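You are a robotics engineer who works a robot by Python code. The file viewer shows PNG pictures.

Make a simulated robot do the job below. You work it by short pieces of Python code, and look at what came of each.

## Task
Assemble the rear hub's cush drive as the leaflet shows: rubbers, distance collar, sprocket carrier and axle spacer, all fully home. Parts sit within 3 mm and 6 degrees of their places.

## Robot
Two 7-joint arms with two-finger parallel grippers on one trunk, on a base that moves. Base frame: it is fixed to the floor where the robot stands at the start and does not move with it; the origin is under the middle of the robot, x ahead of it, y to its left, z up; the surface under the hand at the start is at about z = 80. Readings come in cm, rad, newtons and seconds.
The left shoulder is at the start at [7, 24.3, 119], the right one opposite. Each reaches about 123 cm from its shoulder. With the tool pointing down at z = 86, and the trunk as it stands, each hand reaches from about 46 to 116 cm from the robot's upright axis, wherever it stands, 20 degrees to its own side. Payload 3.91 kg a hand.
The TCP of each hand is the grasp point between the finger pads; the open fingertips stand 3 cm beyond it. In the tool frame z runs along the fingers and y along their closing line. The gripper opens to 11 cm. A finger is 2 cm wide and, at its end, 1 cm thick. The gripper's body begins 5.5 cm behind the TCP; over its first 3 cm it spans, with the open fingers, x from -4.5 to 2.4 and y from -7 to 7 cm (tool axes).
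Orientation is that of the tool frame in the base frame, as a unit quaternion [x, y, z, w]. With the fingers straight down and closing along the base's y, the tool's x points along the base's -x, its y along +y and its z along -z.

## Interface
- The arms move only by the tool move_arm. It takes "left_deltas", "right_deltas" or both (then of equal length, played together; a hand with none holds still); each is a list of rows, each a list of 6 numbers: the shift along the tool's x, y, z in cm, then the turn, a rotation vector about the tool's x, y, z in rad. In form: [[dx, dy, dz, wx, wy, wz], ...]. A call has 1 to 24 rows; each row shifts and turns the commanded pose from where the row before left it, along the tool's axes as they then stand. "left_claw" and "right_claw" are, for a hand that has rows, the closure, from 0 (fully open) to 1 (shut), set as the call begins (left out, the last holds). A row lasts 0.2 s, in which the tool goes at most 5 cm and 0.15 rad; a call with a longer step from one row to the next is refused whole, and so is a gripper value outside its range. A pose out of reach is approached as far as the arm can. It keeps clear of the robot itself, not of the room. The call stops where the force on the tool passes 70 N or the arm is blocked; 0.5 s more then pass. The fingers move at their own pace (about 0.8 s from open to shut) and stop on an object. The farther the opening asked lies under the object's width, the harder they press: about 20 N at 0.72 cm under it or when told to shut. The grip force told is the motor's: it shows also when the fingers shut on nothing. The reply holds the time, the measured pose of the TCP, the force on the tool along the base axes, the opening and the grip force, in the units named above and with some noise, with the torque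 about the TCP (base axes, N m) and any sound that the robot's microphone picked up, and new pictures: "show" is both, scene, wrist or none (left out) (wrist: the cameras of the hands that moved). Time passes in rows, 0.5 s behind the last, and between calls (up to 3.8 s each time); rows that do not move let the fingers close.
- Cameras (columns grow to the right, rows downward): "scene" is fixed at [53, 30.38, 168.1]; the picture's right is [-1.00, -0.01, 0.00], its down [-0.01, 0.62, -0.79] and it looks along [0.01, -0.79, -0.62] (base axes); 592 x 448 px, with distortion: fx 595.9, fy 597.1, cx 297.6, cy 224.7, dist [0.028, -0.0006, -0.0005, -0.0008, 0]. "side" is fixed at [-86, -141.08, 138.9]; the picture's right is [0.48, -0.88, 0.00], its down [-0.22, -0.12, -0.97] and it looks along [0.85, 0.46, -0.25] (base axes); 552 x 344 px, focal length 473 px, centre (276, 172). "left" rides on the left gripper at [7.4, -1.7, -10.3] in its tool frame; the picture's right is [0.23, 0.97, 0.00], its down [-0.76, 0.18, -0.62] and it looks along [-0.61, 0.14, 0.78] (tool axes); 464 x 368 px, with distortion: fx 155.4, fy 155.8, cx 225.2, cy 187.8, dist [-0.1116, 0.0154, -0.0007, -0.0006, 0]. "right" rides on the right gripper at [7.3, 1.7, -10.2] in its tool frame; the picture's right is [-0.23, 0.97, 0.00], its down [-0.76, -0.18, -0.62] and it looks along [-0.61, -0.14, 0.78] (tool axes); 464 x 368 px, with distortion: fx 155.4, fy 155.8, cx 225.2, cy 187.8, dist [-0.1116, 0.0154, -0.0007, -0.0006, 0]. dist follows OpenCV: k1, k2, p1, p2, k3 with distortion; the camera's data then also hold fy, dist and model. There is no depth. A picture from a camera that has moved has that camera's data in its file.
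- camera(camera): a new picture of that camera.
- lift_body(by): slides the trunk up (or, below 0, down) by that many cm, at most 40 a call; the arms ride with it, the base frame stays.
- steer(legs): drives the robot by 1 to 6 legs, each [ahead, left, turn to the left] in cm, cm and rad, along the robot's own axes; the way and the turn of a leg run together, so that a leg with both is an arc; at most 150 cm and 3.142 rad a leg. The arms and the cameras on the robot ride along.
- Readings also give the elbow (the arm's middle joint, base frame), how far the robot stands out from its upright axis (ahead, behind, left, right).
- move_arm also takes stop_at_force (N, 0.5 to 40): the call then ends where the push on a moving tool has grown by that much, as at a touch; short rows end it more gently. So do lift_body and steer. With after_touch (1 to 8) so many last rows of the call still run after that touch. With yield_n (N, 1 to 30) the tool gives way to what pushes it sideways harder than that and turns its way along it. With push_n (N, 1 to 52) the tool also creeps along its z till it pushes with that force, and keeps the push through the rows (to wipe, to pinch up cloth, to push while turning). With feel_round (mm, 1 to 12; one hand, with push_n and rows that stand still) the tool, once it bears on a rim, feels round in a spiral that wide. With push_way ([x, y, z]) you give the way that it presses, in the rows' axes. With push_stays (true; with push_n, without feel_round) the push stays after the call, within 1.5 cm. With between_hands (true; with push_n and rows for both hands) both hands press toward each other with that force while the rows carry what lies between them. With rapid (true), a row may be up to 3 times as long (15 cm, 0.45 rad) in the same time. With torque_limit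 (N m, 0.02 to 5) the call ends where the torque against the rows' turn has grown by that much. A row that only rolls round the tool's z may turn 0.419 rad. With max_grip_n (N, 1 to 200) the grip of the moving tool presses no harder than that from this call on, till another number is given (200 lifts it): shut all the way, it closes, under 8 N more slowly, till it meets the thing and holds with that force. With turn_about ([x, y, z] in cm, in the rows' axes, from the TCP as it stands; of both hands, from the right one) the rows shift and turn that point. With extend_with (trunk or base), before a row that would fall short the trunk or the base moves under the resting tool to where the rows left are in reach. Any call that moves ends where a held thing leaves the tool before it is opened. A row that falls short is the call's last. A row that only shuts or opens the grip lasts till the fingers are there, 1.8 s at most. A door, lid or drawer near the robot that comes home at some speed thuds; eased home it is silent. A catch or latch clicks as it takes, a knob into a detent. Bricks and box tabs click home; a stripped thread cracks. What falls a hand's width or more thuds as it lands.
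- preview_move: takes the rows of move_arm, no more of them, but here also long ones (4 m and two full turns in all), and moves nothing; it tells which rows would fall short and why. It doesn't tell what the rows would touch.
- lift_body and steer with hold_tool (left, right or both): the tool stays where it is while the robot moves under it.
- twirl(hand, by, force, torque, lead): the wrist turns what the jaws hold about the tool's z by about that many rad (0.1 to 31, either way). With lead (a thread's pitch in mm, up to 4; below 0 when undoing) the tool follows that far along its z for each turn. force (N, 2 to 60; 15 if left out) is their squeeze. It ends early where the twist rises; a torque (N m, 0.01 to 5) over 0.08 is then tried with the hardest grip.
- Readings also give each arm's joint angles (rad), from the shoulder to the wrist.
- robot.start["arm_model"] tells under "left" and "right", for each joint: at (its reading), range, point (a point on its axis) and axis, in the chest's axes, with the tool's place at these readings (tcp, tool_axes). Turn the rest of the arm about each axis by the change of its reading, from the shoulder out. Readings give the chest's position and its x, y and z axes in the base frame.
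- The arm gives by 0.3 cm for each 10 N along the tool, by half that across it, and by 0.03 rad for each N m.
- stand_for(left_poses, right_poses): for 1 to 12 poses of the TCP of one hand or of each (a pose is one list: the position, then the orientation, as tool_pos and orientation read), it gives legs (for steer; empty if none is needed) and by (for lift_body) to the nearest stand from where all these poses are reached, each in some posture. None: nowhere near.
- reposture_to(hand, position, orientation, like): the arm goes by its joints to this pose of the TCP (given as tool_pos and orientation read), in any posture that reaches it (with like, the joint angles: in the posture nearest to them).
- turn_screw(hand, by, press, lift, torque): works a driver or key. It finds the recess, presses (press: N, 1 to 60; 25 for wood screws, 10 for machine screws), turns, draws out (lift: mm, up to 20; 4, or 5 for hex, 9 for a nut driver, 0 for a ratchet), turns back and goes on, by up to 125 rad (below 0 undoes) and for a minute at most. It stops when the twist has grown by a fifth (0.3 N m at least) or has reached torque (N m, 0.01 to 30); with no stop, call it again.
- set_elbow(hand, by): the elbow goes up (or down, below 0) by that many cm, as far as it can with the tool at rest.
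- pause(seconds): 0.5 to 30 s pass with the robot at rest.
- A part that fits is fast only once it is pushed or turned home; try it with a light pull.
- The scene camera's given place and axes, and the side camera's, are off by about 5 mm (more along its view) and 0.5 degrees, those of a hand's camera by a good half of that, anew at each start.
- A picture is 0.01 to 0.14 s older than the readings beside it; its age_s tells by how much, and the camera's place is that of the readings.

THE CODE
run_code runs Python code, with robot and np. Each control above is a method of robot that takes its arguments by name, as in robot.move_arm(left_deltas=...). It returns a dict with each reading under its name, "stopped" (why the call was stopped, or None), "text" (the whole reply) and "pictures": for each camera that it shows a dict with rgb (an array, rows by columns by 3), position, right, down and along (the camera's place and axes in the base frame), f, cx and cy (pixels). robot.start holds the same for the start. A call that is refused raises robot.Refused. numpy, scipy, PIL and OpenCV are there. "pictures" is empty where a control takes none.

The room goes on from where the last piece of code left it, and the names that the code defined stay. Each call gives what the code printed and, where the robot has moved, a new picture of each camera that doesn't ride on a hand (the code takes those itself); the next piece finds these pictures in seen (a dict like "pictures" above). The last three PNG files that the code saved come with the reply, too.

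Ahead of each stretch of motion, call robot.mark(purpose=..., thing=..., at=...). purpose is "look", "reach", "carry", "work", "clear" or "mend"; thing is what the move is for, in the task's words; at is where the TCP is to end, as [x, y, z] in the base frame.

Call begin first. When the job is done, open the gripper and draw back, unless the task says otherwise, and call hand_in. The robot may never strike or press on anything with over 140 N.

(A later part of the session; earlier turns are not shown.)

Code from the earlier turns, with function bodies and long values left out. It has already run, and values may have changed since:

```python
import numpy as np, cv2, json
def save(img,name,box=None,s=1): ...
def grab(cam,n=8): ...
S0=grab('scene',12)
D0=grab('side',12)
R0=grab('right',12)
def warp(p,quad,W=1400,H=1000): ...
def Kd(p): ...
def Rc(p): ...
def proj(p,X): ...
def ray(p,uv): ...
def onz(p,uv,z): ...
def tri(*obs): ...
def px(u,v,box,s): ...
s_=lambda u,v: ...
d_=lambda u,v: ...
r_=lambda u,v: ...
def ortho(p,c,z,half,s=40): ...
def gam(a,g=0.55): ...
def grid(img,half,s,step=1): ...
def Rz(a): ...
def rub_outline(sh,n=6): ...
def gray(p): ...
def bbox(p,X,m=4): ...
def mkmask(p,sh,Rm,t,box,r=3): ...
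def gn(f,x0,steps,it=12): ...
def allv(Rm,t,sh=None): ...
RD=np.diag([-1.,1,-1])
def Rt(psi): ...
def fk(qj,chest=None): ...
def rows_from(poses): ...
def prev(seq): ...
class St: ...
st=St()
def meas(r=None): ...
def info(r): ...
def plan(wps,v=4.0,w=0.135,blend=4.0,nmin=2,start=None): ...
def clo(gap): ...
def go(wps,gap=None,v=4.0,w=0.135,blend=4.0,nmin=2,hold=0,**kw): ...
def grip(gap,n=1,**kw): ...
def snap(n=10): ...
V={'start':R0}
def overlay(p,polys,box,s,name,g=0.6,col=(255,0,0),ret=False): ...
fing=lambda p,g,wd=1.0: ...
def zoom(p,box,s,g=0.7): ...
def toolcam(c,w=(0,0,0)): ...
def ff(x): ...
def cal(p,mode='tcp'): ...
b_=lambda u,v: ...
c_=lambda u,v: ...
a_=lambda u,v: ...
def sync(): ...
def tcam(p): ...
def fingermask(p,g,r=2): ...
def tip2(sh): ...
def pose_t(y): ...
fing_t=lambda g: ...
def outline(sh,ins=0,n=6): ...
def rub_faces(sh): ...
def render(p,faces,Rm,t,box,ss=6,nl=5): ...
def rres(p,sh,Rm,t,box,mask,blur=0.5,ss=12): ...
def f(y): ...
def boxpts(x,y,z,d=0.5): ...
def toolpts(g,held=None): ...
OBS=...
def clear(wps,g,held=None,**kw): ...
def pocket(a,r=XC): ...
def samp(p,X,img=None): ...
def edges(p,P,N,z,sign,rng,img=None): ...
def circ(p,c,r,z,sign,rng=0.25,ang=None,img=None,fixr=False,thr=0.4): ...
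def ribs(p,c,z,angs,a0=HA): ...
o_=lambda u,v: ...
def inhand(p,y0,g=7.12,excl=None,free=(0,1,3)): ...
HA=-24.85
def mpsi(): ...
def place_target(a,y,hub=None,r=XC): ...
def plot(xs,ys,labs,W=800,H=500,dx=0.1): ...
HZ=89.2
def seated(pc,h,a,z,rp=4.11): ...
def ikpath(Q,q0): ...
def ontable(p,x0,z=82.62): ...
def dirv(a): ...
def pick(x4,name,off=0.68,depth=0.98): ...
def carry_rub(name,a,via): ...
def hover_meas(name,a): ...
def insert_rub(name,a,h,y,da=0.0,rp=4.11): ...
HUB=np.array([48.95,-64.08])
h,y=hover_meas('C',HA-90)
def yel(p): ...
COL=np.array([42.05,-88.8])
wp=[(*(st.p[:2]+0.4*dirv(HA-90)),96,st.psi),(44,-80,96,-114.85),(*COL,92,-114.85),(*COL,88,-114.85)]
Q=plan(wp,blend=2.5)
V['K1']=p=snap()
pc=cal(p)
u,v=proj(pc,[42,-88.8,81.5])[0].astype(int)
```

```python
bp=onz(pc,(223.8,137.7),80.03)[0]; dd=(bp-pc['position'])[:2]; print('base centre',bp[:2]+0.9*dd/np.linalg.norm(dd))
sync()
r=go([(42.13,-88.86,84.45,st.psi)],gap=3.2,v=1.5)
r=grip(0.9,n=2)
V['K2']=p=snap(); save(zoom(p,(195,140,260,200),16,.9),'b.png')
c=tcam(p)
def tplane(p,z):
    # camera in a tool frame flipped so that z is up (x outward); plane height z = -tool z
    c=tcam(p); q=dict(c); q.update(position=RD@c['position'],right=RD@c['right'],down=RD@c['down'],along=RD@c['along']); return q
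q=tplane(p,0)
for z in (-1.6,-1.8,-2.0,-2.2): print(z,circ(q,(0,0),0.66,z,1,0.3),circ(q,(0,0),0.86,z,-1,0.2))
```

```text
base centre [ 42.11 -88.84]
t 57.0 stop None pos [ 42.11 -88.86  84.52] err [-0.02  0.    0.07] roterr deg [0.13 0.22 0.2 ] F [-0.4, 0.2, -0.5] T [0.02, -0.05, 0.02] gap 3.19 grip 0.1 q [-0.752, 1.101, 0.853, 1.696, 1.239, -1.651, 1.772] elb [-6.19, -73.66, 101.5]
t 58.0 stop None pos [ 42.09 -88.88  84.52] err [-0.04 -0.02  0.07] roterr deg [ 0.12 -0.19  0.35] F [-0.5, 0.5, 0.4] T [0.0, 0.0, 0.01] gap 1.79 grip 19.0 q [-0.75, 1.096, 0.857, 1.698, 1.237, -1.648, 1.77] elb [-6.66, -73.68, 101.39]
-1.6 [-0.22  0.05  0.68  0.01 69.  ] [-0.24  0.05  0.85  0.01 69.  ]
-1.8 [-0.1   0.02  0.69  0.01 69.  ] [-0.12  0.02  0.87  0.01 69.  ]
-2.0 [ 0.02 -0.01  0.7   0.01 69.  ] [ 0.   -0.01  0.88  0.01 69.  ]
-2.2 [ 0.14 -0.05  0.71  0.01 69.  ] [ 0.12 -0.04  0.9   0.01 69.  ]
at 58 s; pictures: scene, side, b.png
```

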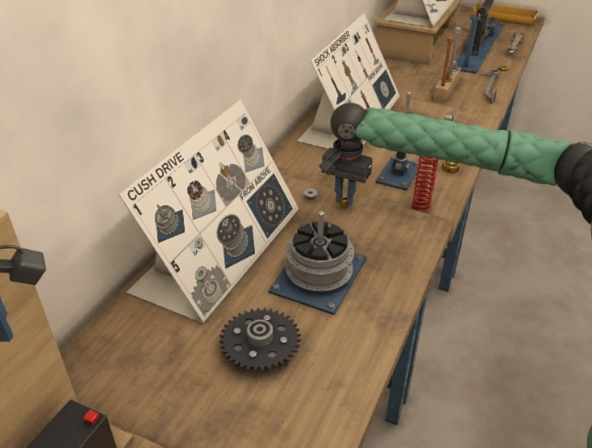

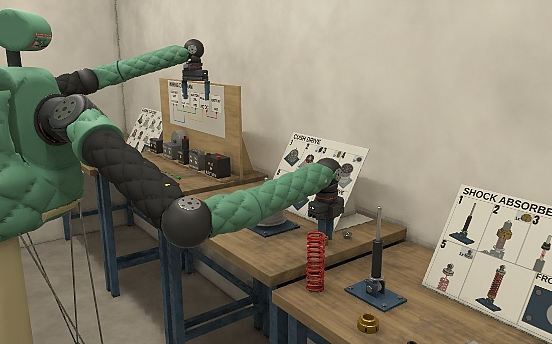

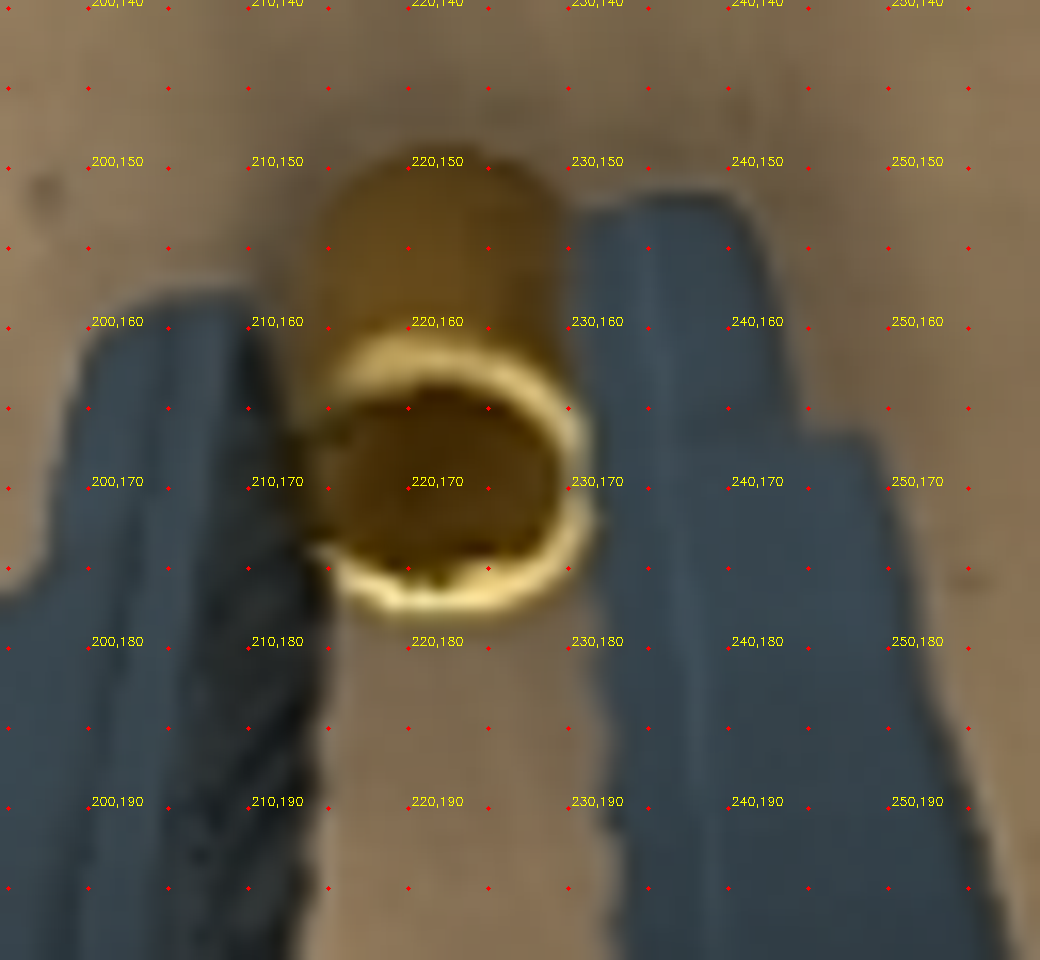

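```python
for k,uv in (('C4',px(371,609,(130,50),6)),('A4',px(374,628,(130,50),6)),('D4',px(399,622,(130,50),6)),('C3',px(434,596,(130,30),6))):
    pc=cal(V[k]); hh=circ(pc,HUB,1.5,HZ,1); v=ray(pc,uv)[0]; t=((hh[:2]-pc['position'][:2])@v[:2])/(v[:2]@v[:2]); print(k,pc['position']+t*v,hh[:2])
COLP=np.array([[.9*np.cos(a),.9*np.sin(a),z] for a in np.linspace(0,6.28,12) for z in (1.9,3.2,4.5)])
wp=[(*st.p[:2],92,st.psi),(45,-78,103.5,st.psi),(*(HUB+[-.3,-1.2]),103,st.psi),(*HUB,102.0,st.psi)]
clear(wp,1.8,COLP)
```

```text
C4 [ 48.96 -64.2   96.64] [ 48.94 -64.17]
A4 [ 49.03 -64.08  96.64] [ 49.02 -64.08]
D4 [ 49.05 -63.94  96.67] [ 49.09 -64.  ]
C3 [ 48.99 -64.05  96.7 ] [ 48.98 -64.02]
12 rows {'axle': 0.8, 'collar': -0.1, 'spacer': 5.1}
at 58 s; pictures: none, as the robot has not moved
```

```python
OBS.pop('collar')
robot.mark(purpose='carry',thing='distance collar',at=[float(HUB[0]),float(HUB[1]),93.7])
r=go(wp)
V['K3']=p=snap(); pc=cal(p); h=circ(pc,HUB,1.5,HZ,1,rng=0.4); print(h,pc['tp'],cal(p,'cam')['tp'])
q=tplane(p,0); print(circ(q,(0,0),0.66,-1.9,1,0.3))
circle=lambda c,r,z:np.c_[c[0]+r*np.cos(np.linspace(0,6.283,40)),c[1]+r*np.sin(np.linspace(0,6.283,40)),np.full(40,z)]
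overlay(pc,[circle(h,1.5,HZ),circle(h,.6,96.45),circle(h,6.07,HZ)],(150,50,300,200),8,'a.png',g=.7)
save(gam(p['rgb'],.8),'b.png',None,2.5)
```

```text
t 60.9 stop None pos [ 48.73 -64.15 102.  ] err [-0.22 -0.07  0.  ] roterr deg [0.19 0.12 0.1 ] F [-0.8, -0.7, -0.5] T [0.03, 0.03, -0.01] gap 1.79 grip 19.5 q [-0.752, 1.314, 0.944, 2.133, 1.499, -1.813, 2.36] elb [1.15, -77.29, 109.79]
[ 48.86 -63.95   1.47   0.01  77.  ] [ 48.73 -64.15 102.  ] [ 48.76 -64.17 102.15]
[-0.04  0.01  0.69  0.01 69.  ]
at 61 s; pictures: scene, side, a.png, b.png
```

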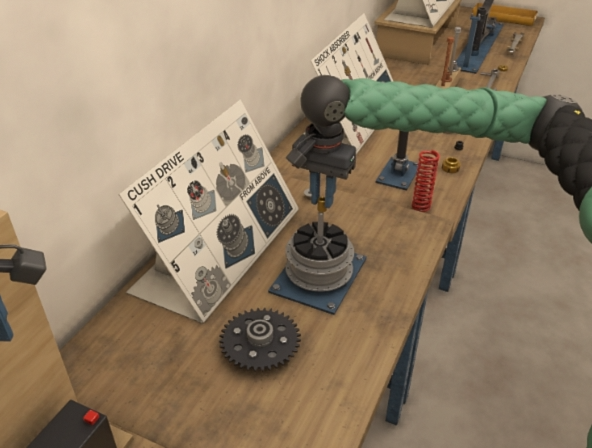

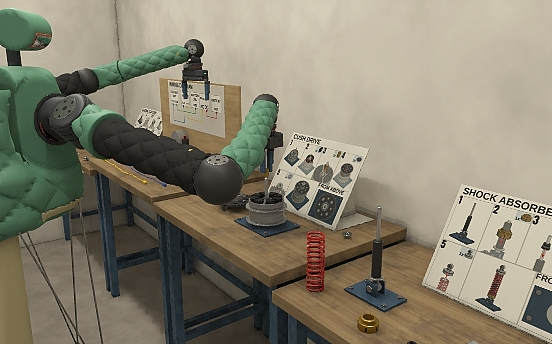

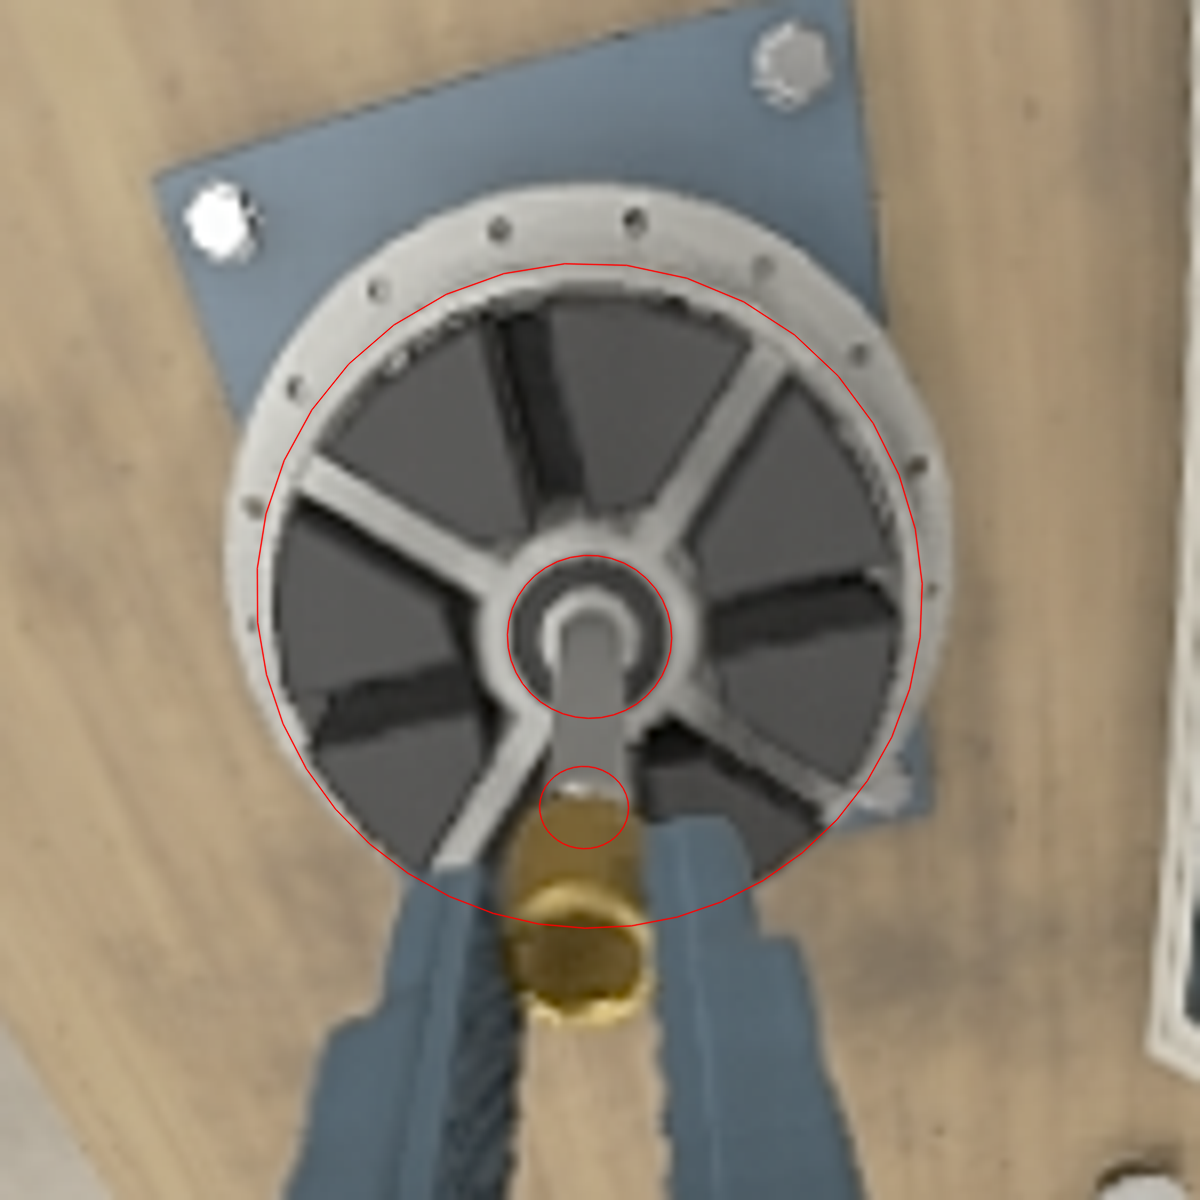

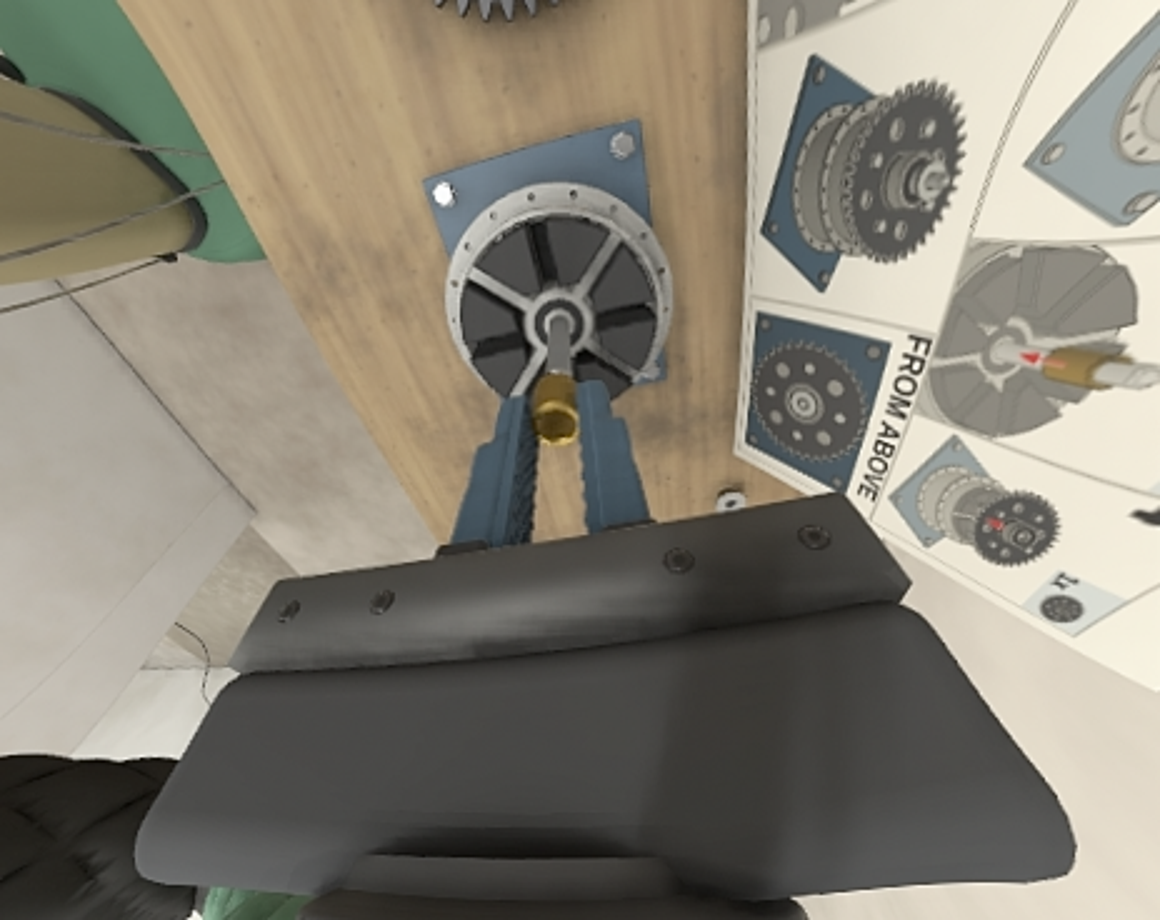

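```python
xy=st.p[:2]+[0.11,0.13]
r=go([(*xy,101.7,st.psi),(*xy,93.55,st.psi)],v=0.5,blend=0.1,stop_at_force=6)
V['K4']=p=snap(); pc=cal(p); print(pc['tp'],cal(p,'cam')['tp'])
save(gam(p['rgb'],.7),'a.png',(130,50,330,220),6)
```

```text
t 62.3 stop stopped in row 5 (right hand): the force on the tool changed by as much as was asked; the commanded pose now lies on the row's line, as far along as the tool got pos [ 48.87 -64.06 101.1 ] err [0. 0. 0.] roterr deg [0.13 0.22 0.26] F [-0.8, 0.7, -0.1] T [-0.04, 0.05, -0.04] gap 1.79 grip 19.5 q [-0.773, 1.319, 0.941, 2.131, 1.494, -1.789, 2.361] elb [1.34, -77.32, 110.45]
[ 48.87 -64.06 101.1 ] [ 49.01 -63.97 101.35]
at 62 s; pictures: scene, side, a.png
```

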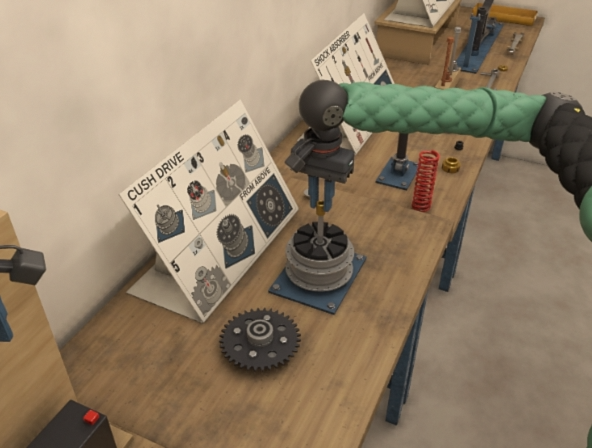

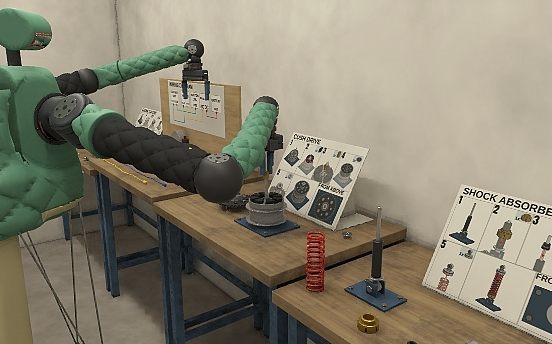

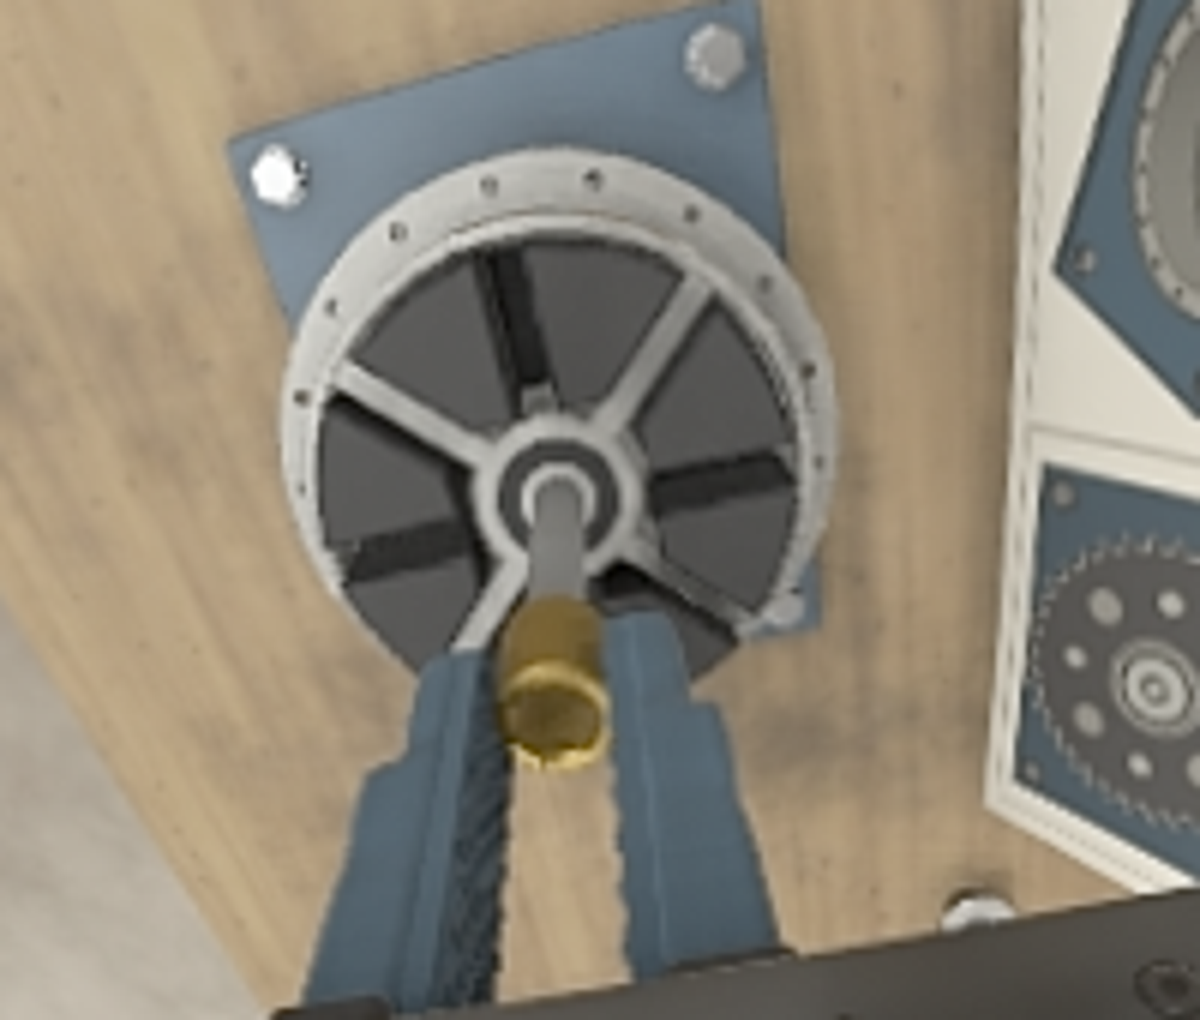

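```python
V['K4']=p=snap(20)
for k in ('K3','K4'):
    pc=cal(V[k]); q=tplane(V[k],0)
    for hz in (89.0,89.2,89.4):
        h=circ(pc,HUB,1.5,hz,1,rng=0.4); h2=circ(pc,h,6.07,hz,-1,rng=.2,ang=np.r_[-70:200:2]); 
        print(k,hz,h,h2,'axle top in tool',pc['tR'].T@(np.array([h[0],h[1],hz+7.5])-pc['tp']))
    print('collar',circ(q,(0,0),0.66,-1.9,1,0.3),circ(q,(0,0),0.86,-1.9,-1,0.2))
c=tcam(p); pc=cal(p); h=circ(pc,HUB,1.5,HZ,1,rng=0.4)
im=overlay(pc,[circle(h,.6,z) for z in (89.2,92,94.5,96.45)]+[circle((.04,0),.9,z)@pc['tR'].T+pc['tp'] for z in (4.5,1.9)],(200,115,245,185),16,None,g=.8,ret=True)
save(np.hstack([im,zoom(p,(200,115,245,185),16,.8)]),'a.png')
S1=grab('scene',12); D1=grab('side',12)
u,v=proj(S1,[48.95,-64.08,96.7])[0].astype(int); u2,v2=proj(D1,[48.95,-64.08,96.7])[0].astype(int)
save(np.hstack([zoom(S1,(u-15,v-22,u+15,v+22),22,.9),zoom(D1,(u2-15,v2-22,u2+15,v2+22),22,.9)]),'b.png')
```

```text
K3 89.0 [ 48.82 -64.     1.48   0.01  77.  ] [ 48.76 -64.11   6.16   0.04 111.  ] axle top in tool [0.16 0.04 5.5 ]
K3 89.2 [ 48.86 -63.95   1.47   0.01  77.  ] [ 48.81 -64.07   6.11   0.04 111.  ] axle top in tool [0.23 0.05 5.3 ]
K3 89.4 [ 48.9  -63.9    1.46   0.01  77.  ] [ 48.85 -64.02   6.06   0.04 111.  ] axle top in tool [0.29 0.07 5.1 ]
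collar [-0.04  0.01  0.69  0.01 69.  ] [-0.09 -0.03  0.9   0.02 68.  ]
K4 89.0 [ 48.74 -64.05   1.48   0.01  77.  ] [ 48.77 -64.06   6.05   0.02  87.  ] axle top in tool [-0.05 -0.1   4.6 ]
K4 89.2 [ 48.78 -64.     1.47   0.01  77.  ] [ 48.81 -64.01   6.     0.02  87.  ] axle top in tool [ 0.02 -0.08  4.4 ]
K4 89.4 [ 48.83 -63.95   1.46   0.01  77.  ] [ 48.86 -63.96   5.95   0.02  87.  ] axle top in tool [ 0.08 -0.07  4.2 ]
collar [-0.05  0.    0.69  0.01 71.  ] [-0.1  -0.03  0.9   0.02 68.  ]
at 62 s; pictures: a.png, b.png
```

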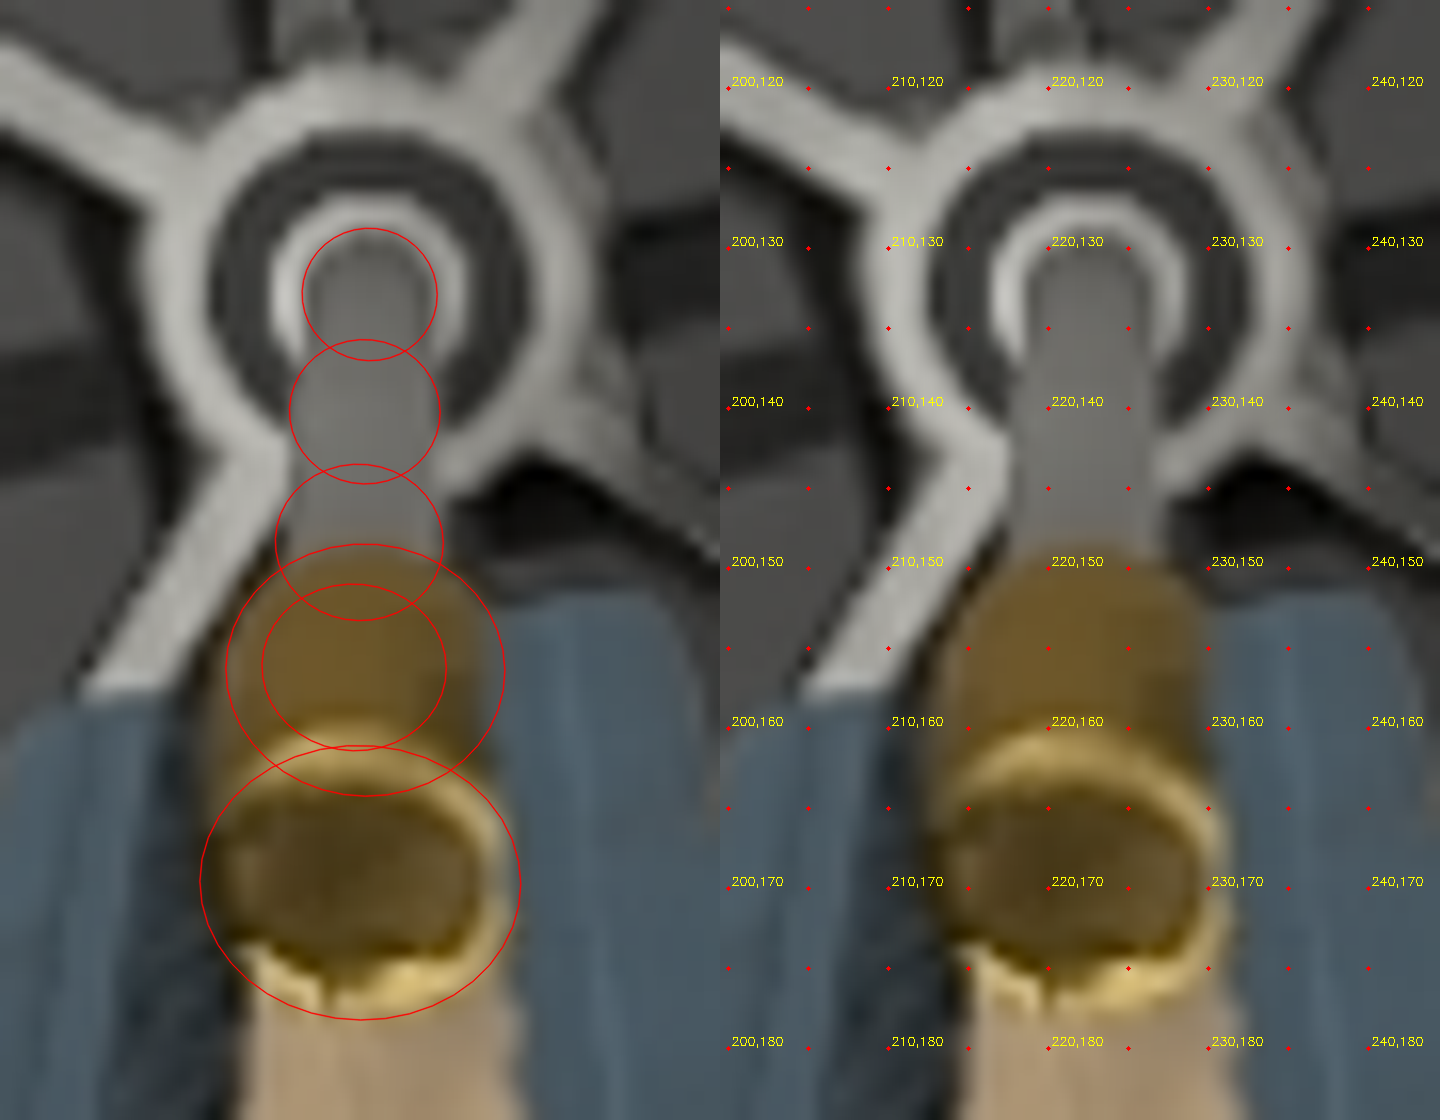

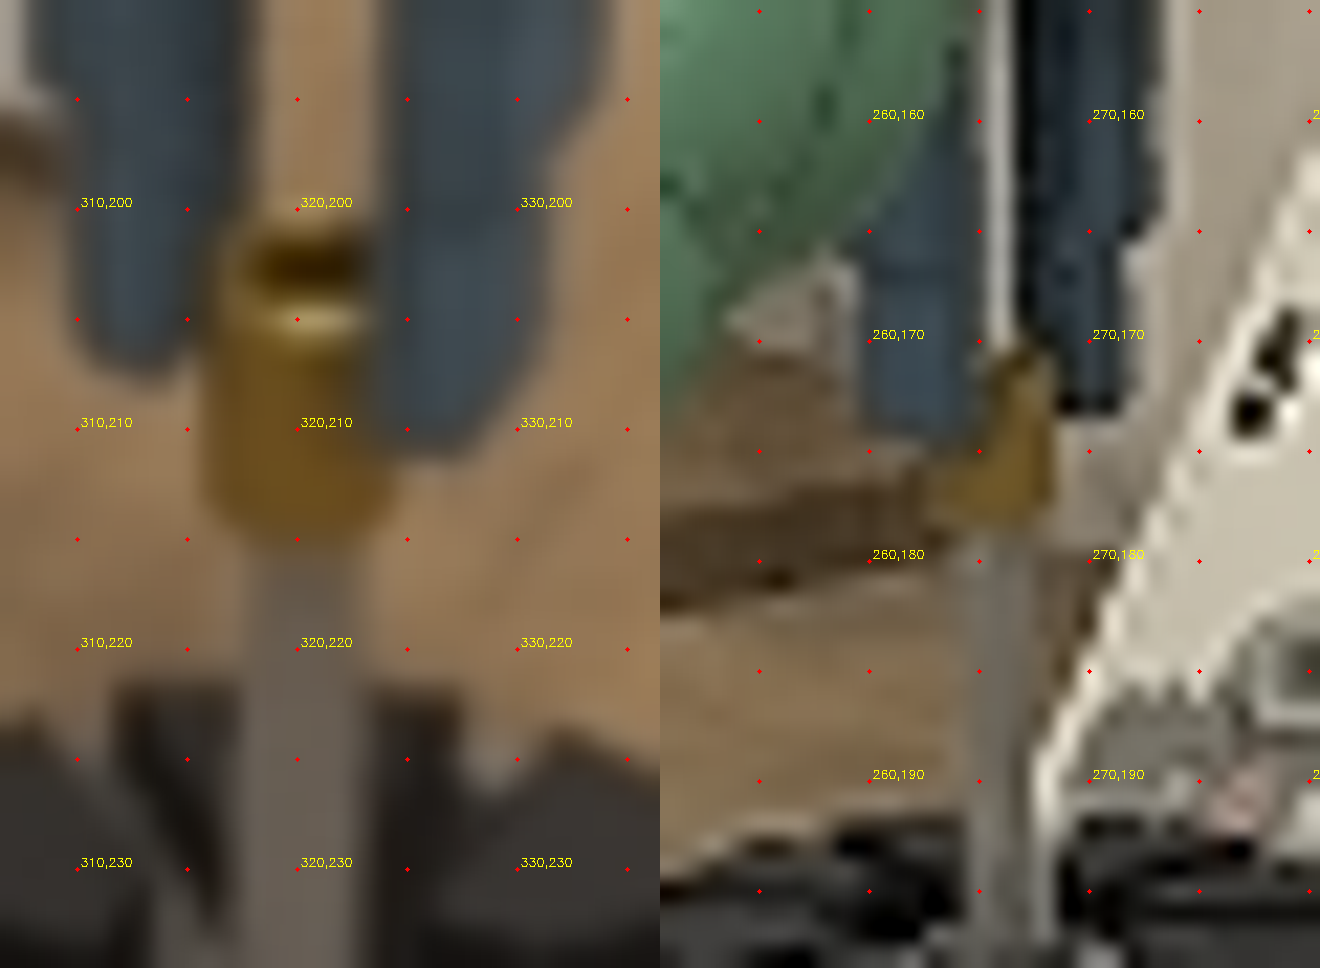

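```python
xy=st.p[:2]+[-0.11,-0.07]; z0=st.p[2]; print(z0)
r=go([(*xy,z0,st.psi),(*xy,z0-7.5,st.psi)],v=0.5,blend=0.03,stop_at_force=12)
V['K5']=p=snap(); pc=cal(p); print(pc['tp'],cal(p,'cam')['tp'])
save(gam(p['rgb'],.7),'a.png',(130,50,330,220),6)
```

```text
101.1
t 66.2 stop None pos [ 48.9  -64.13  93.84] err [0.14 0.   0.24] roterr deg [0.1  0.06 0.2 ] F [-2.0, 0.8, 4.3] T [0.01, 0.02, 0.01] gap 1.79 grip 19.0 q [-0.826, 1.302, 0.84, 2.124, 1.41, -1.656, 2.346] elb [0.24, -77.17, 109.6]
[ 48.9  -64.13  93.84] [ 48.95 -63.98  93.94]
at 66 s; pictures: scene, side, a.png
```

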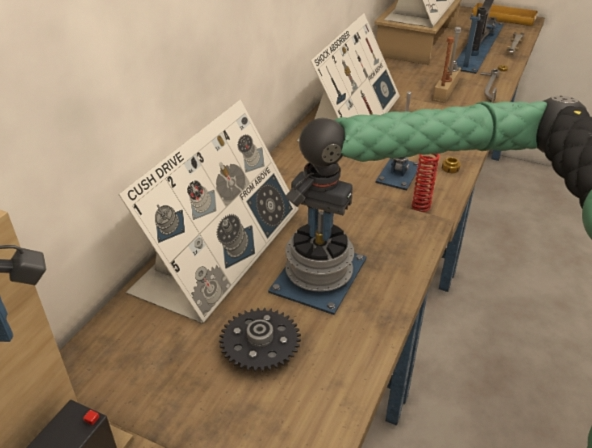

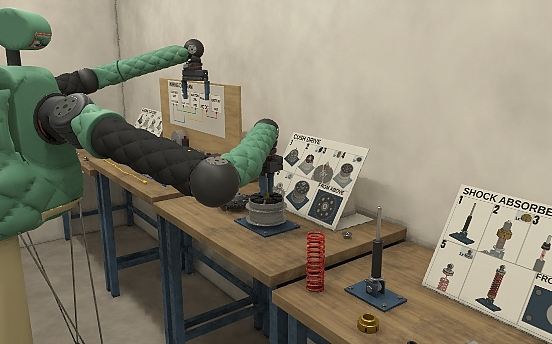

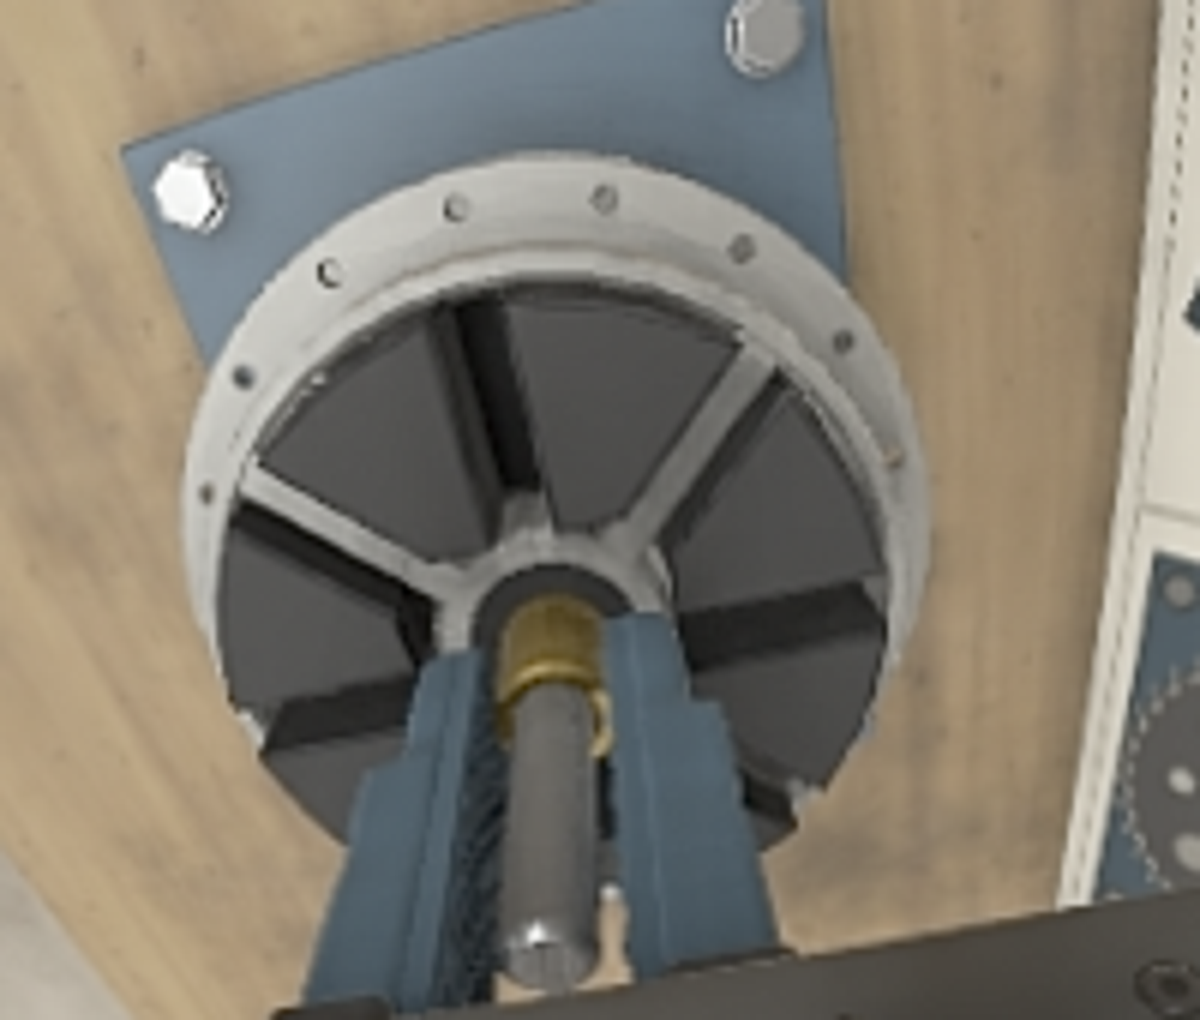

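```python
q=tplane(V['K5'],0)
for z in (-4.4,-4.6,-4.8): print(z,circ(q,(-0.04,0),1.5,z,1,0.2,ang=np.r_[120:240:3]),circ(q,(-0.04,0),6.07,z,-1,0.2,ang=np.r_[100:260:2]))
# carrier from the first right-hand picture and the scene
a=cal(R0)
for z in (84.6,84.9,85.2): print(z,onz(a,r_(1133,688),z)[0],onz(cal(R0,'cam'),r_(1133,688),z)[0],onz(S0,s_(560,870),z)[0]-(onz(S0,s_(771,568),89.2)[0]-[*HUB,89.2]))
bl=[(r_(1146,586),s_(535,958)),(r_(1034,673),s_(643,910)),(r_(1086,766),s_(585,832)),(r_(1196,688),s_(481,877))]
bl=[(r_(1146,586),s_(643,910)),(r_(1034,673),s_(585,832)),(r_(1086,766),s_(481,877)),(r_(1196,688),s_(535,958))]
B=np.array([tri((a,u),(S0,v))[0] for u,v in bl]); print(B,B.mean(0)); d=B-B.mean(0); print(np.degrees(np.arctan2(d[:,1],d[:,0])),np.hypot(d[:,0],d[:,1]))
save(gam(D0['rgb'],0.5),'a.png',(212,188,258,216),30)
save(gam(V['A1']['rgb'],0.6),'b.png',(235,175,315,230),14)
```

```text
-4.4 [-0.03 -0.03  1.5   0.01 40.  ] [-0.13  0.04  5.92  0.01 63.  ]
-4.6 [ 0.07 -0.06  1.53  0.01 40.  ] [-0.03  0.02  6.    0.01 62.  ]
-4.8 [ 0.17 -0.08  1.55  0.01 40.  ] [ 0.06 -0.01  6.08  0.01 62.  ]
84.6 [ 60.32 -44.05  84.6 ] [ 60.62 -43.73  84.6 ] [ 60.41 -44.56  84.6 ]
84.9 [ 60.21 -44.23  84.9 ] [ 60.52 -43.91  84.9 ] [ 60.38 -44.29  84.9 ]
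85.2 [ 60.11 -44.41  85.2 ] [ 60.41 -44.09  85.2 ] [ 60.35 -44.02  85.2 ]
[[ 56.15 -43.1   83.2 ]
 [ 59.44 -48.56  83.22]
 [ 64.84 -45.3   83.12]
 [ 61.59 -39.77  83.25]] [ 60.5  -44.18  83.2 ]
[ 166.01 -103.73  -14.51   76.15] [4.48 4.5  4.48 4.54]
at 66 s; pictures: a.png, b.png
```

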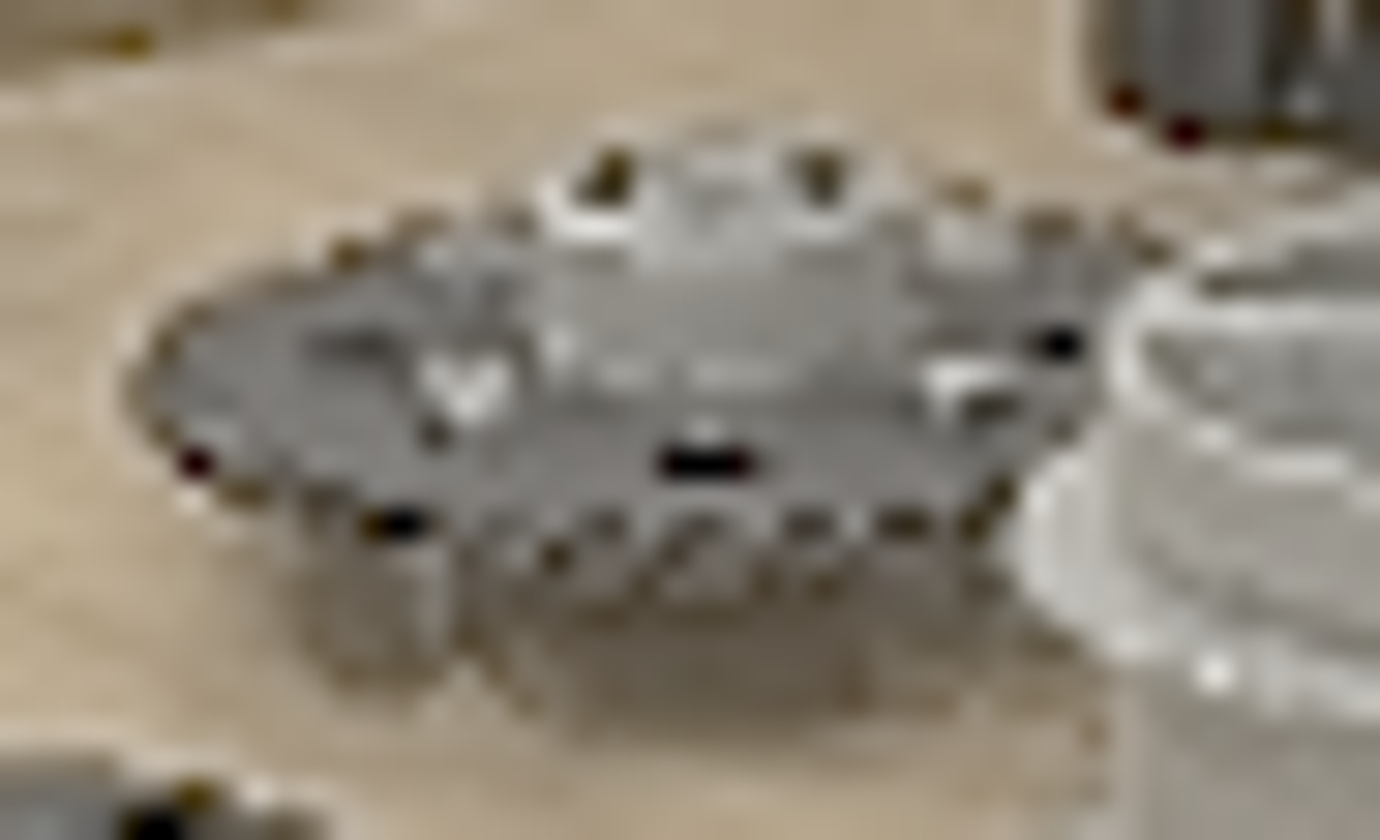

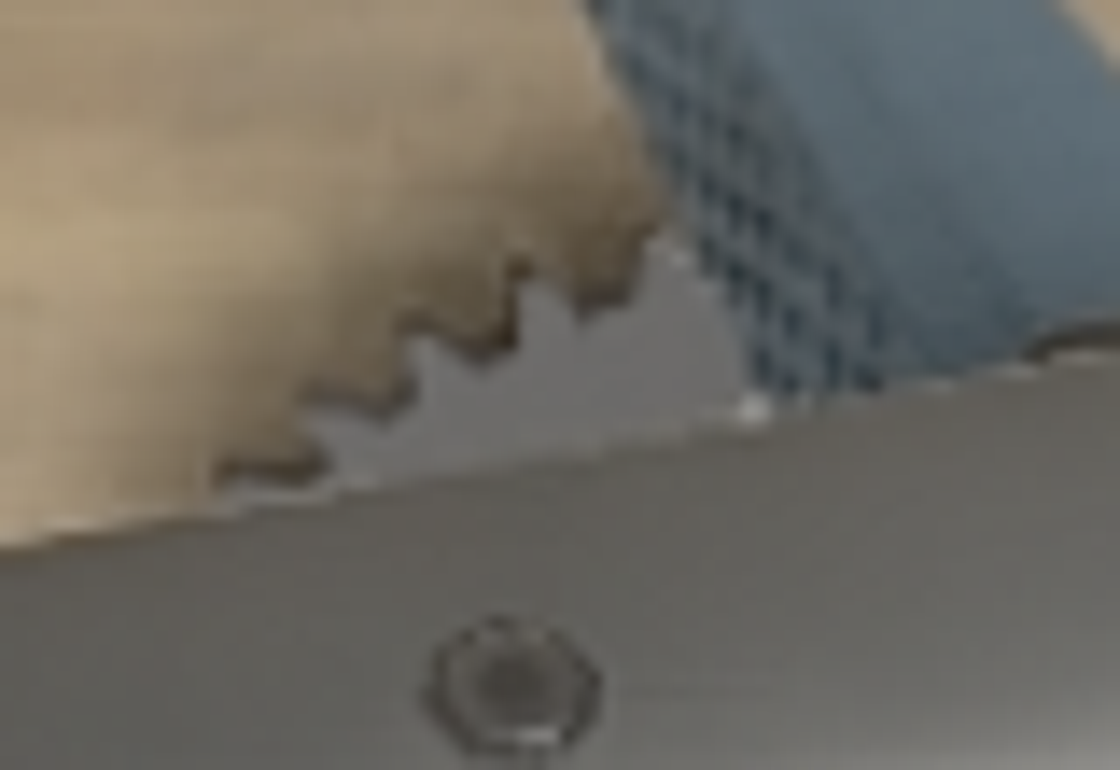

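```python
robot.mark(purpose='clear',thing='distance collar',at=[48.9,-64.1,93.85])
r=go([(*(st.p+[0,0,0.15]),st.psi)],gap=7.0,nmin=1)
V['K6']=snap(16)
st.p=np.array([48.93,-64.06,93.92])
CAR=np.array([60.42,-44.15]); OBS['collar']=(48.95,-64.08,.9,91.9)
wp=[(*(HUB+1.0*dirv(65)),96.5,st.psi),(56,-51,97,-107),(*CAR,95,-104.1),(*CAR,91.5,-104.1)]
clear(wp,7.0,blend=2.5)
robot.mark(purpose='reach',thing='sprocket carrier',at=[float(CAR[0]),float(CAR[1]),86.2])
r=go(wp,blend=2.5)
V['S1']=p=snap(16); pc=cal(p); save(gam(p['rgb'],.7),'a.png',(130,40,330,220),7)
save(gam(V['K6']['rgb'],.7),'b.png',(130,50,330,220),6)
```

```text
t 67.2 stop None pos [ 49.03 -64.27  93.91] err [ 0.27 -0.14  0.16] roterr deg [ 0.19  0.12 -0.06] F [0.1, 0.4, 0.2] T [-0.01, 0.01, -0.03] gap 6.97 grip 0.1 q [-0.824, 1.304, 0.838, 2.122, 1.408, -1.658, 2.351] elb [0.24, -77.17, 109.6]
9 rows {'axle': 2.7, 'hub': 1.7, 'carrier': 3.5, 'rub': 0.5, 'collar': 2.6}
t 69.5 stop None pos [ 60.46 -44.23  91.52] err [ 0.04 -0.08  0.02] roterr deg [-0.14  0.18  0.04] F [-0.1, 0.2, -0.7] T [0.0, -0.02, 0.0] gap 6.97 grip 0.1 q [-0.88, 1.916, 0.595, 2.14, 1.581, -1.192, 2.621] elb [24.22, -74.38, 129.6]
at 69 s; pictures: scene, side, a.png, b.png
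```

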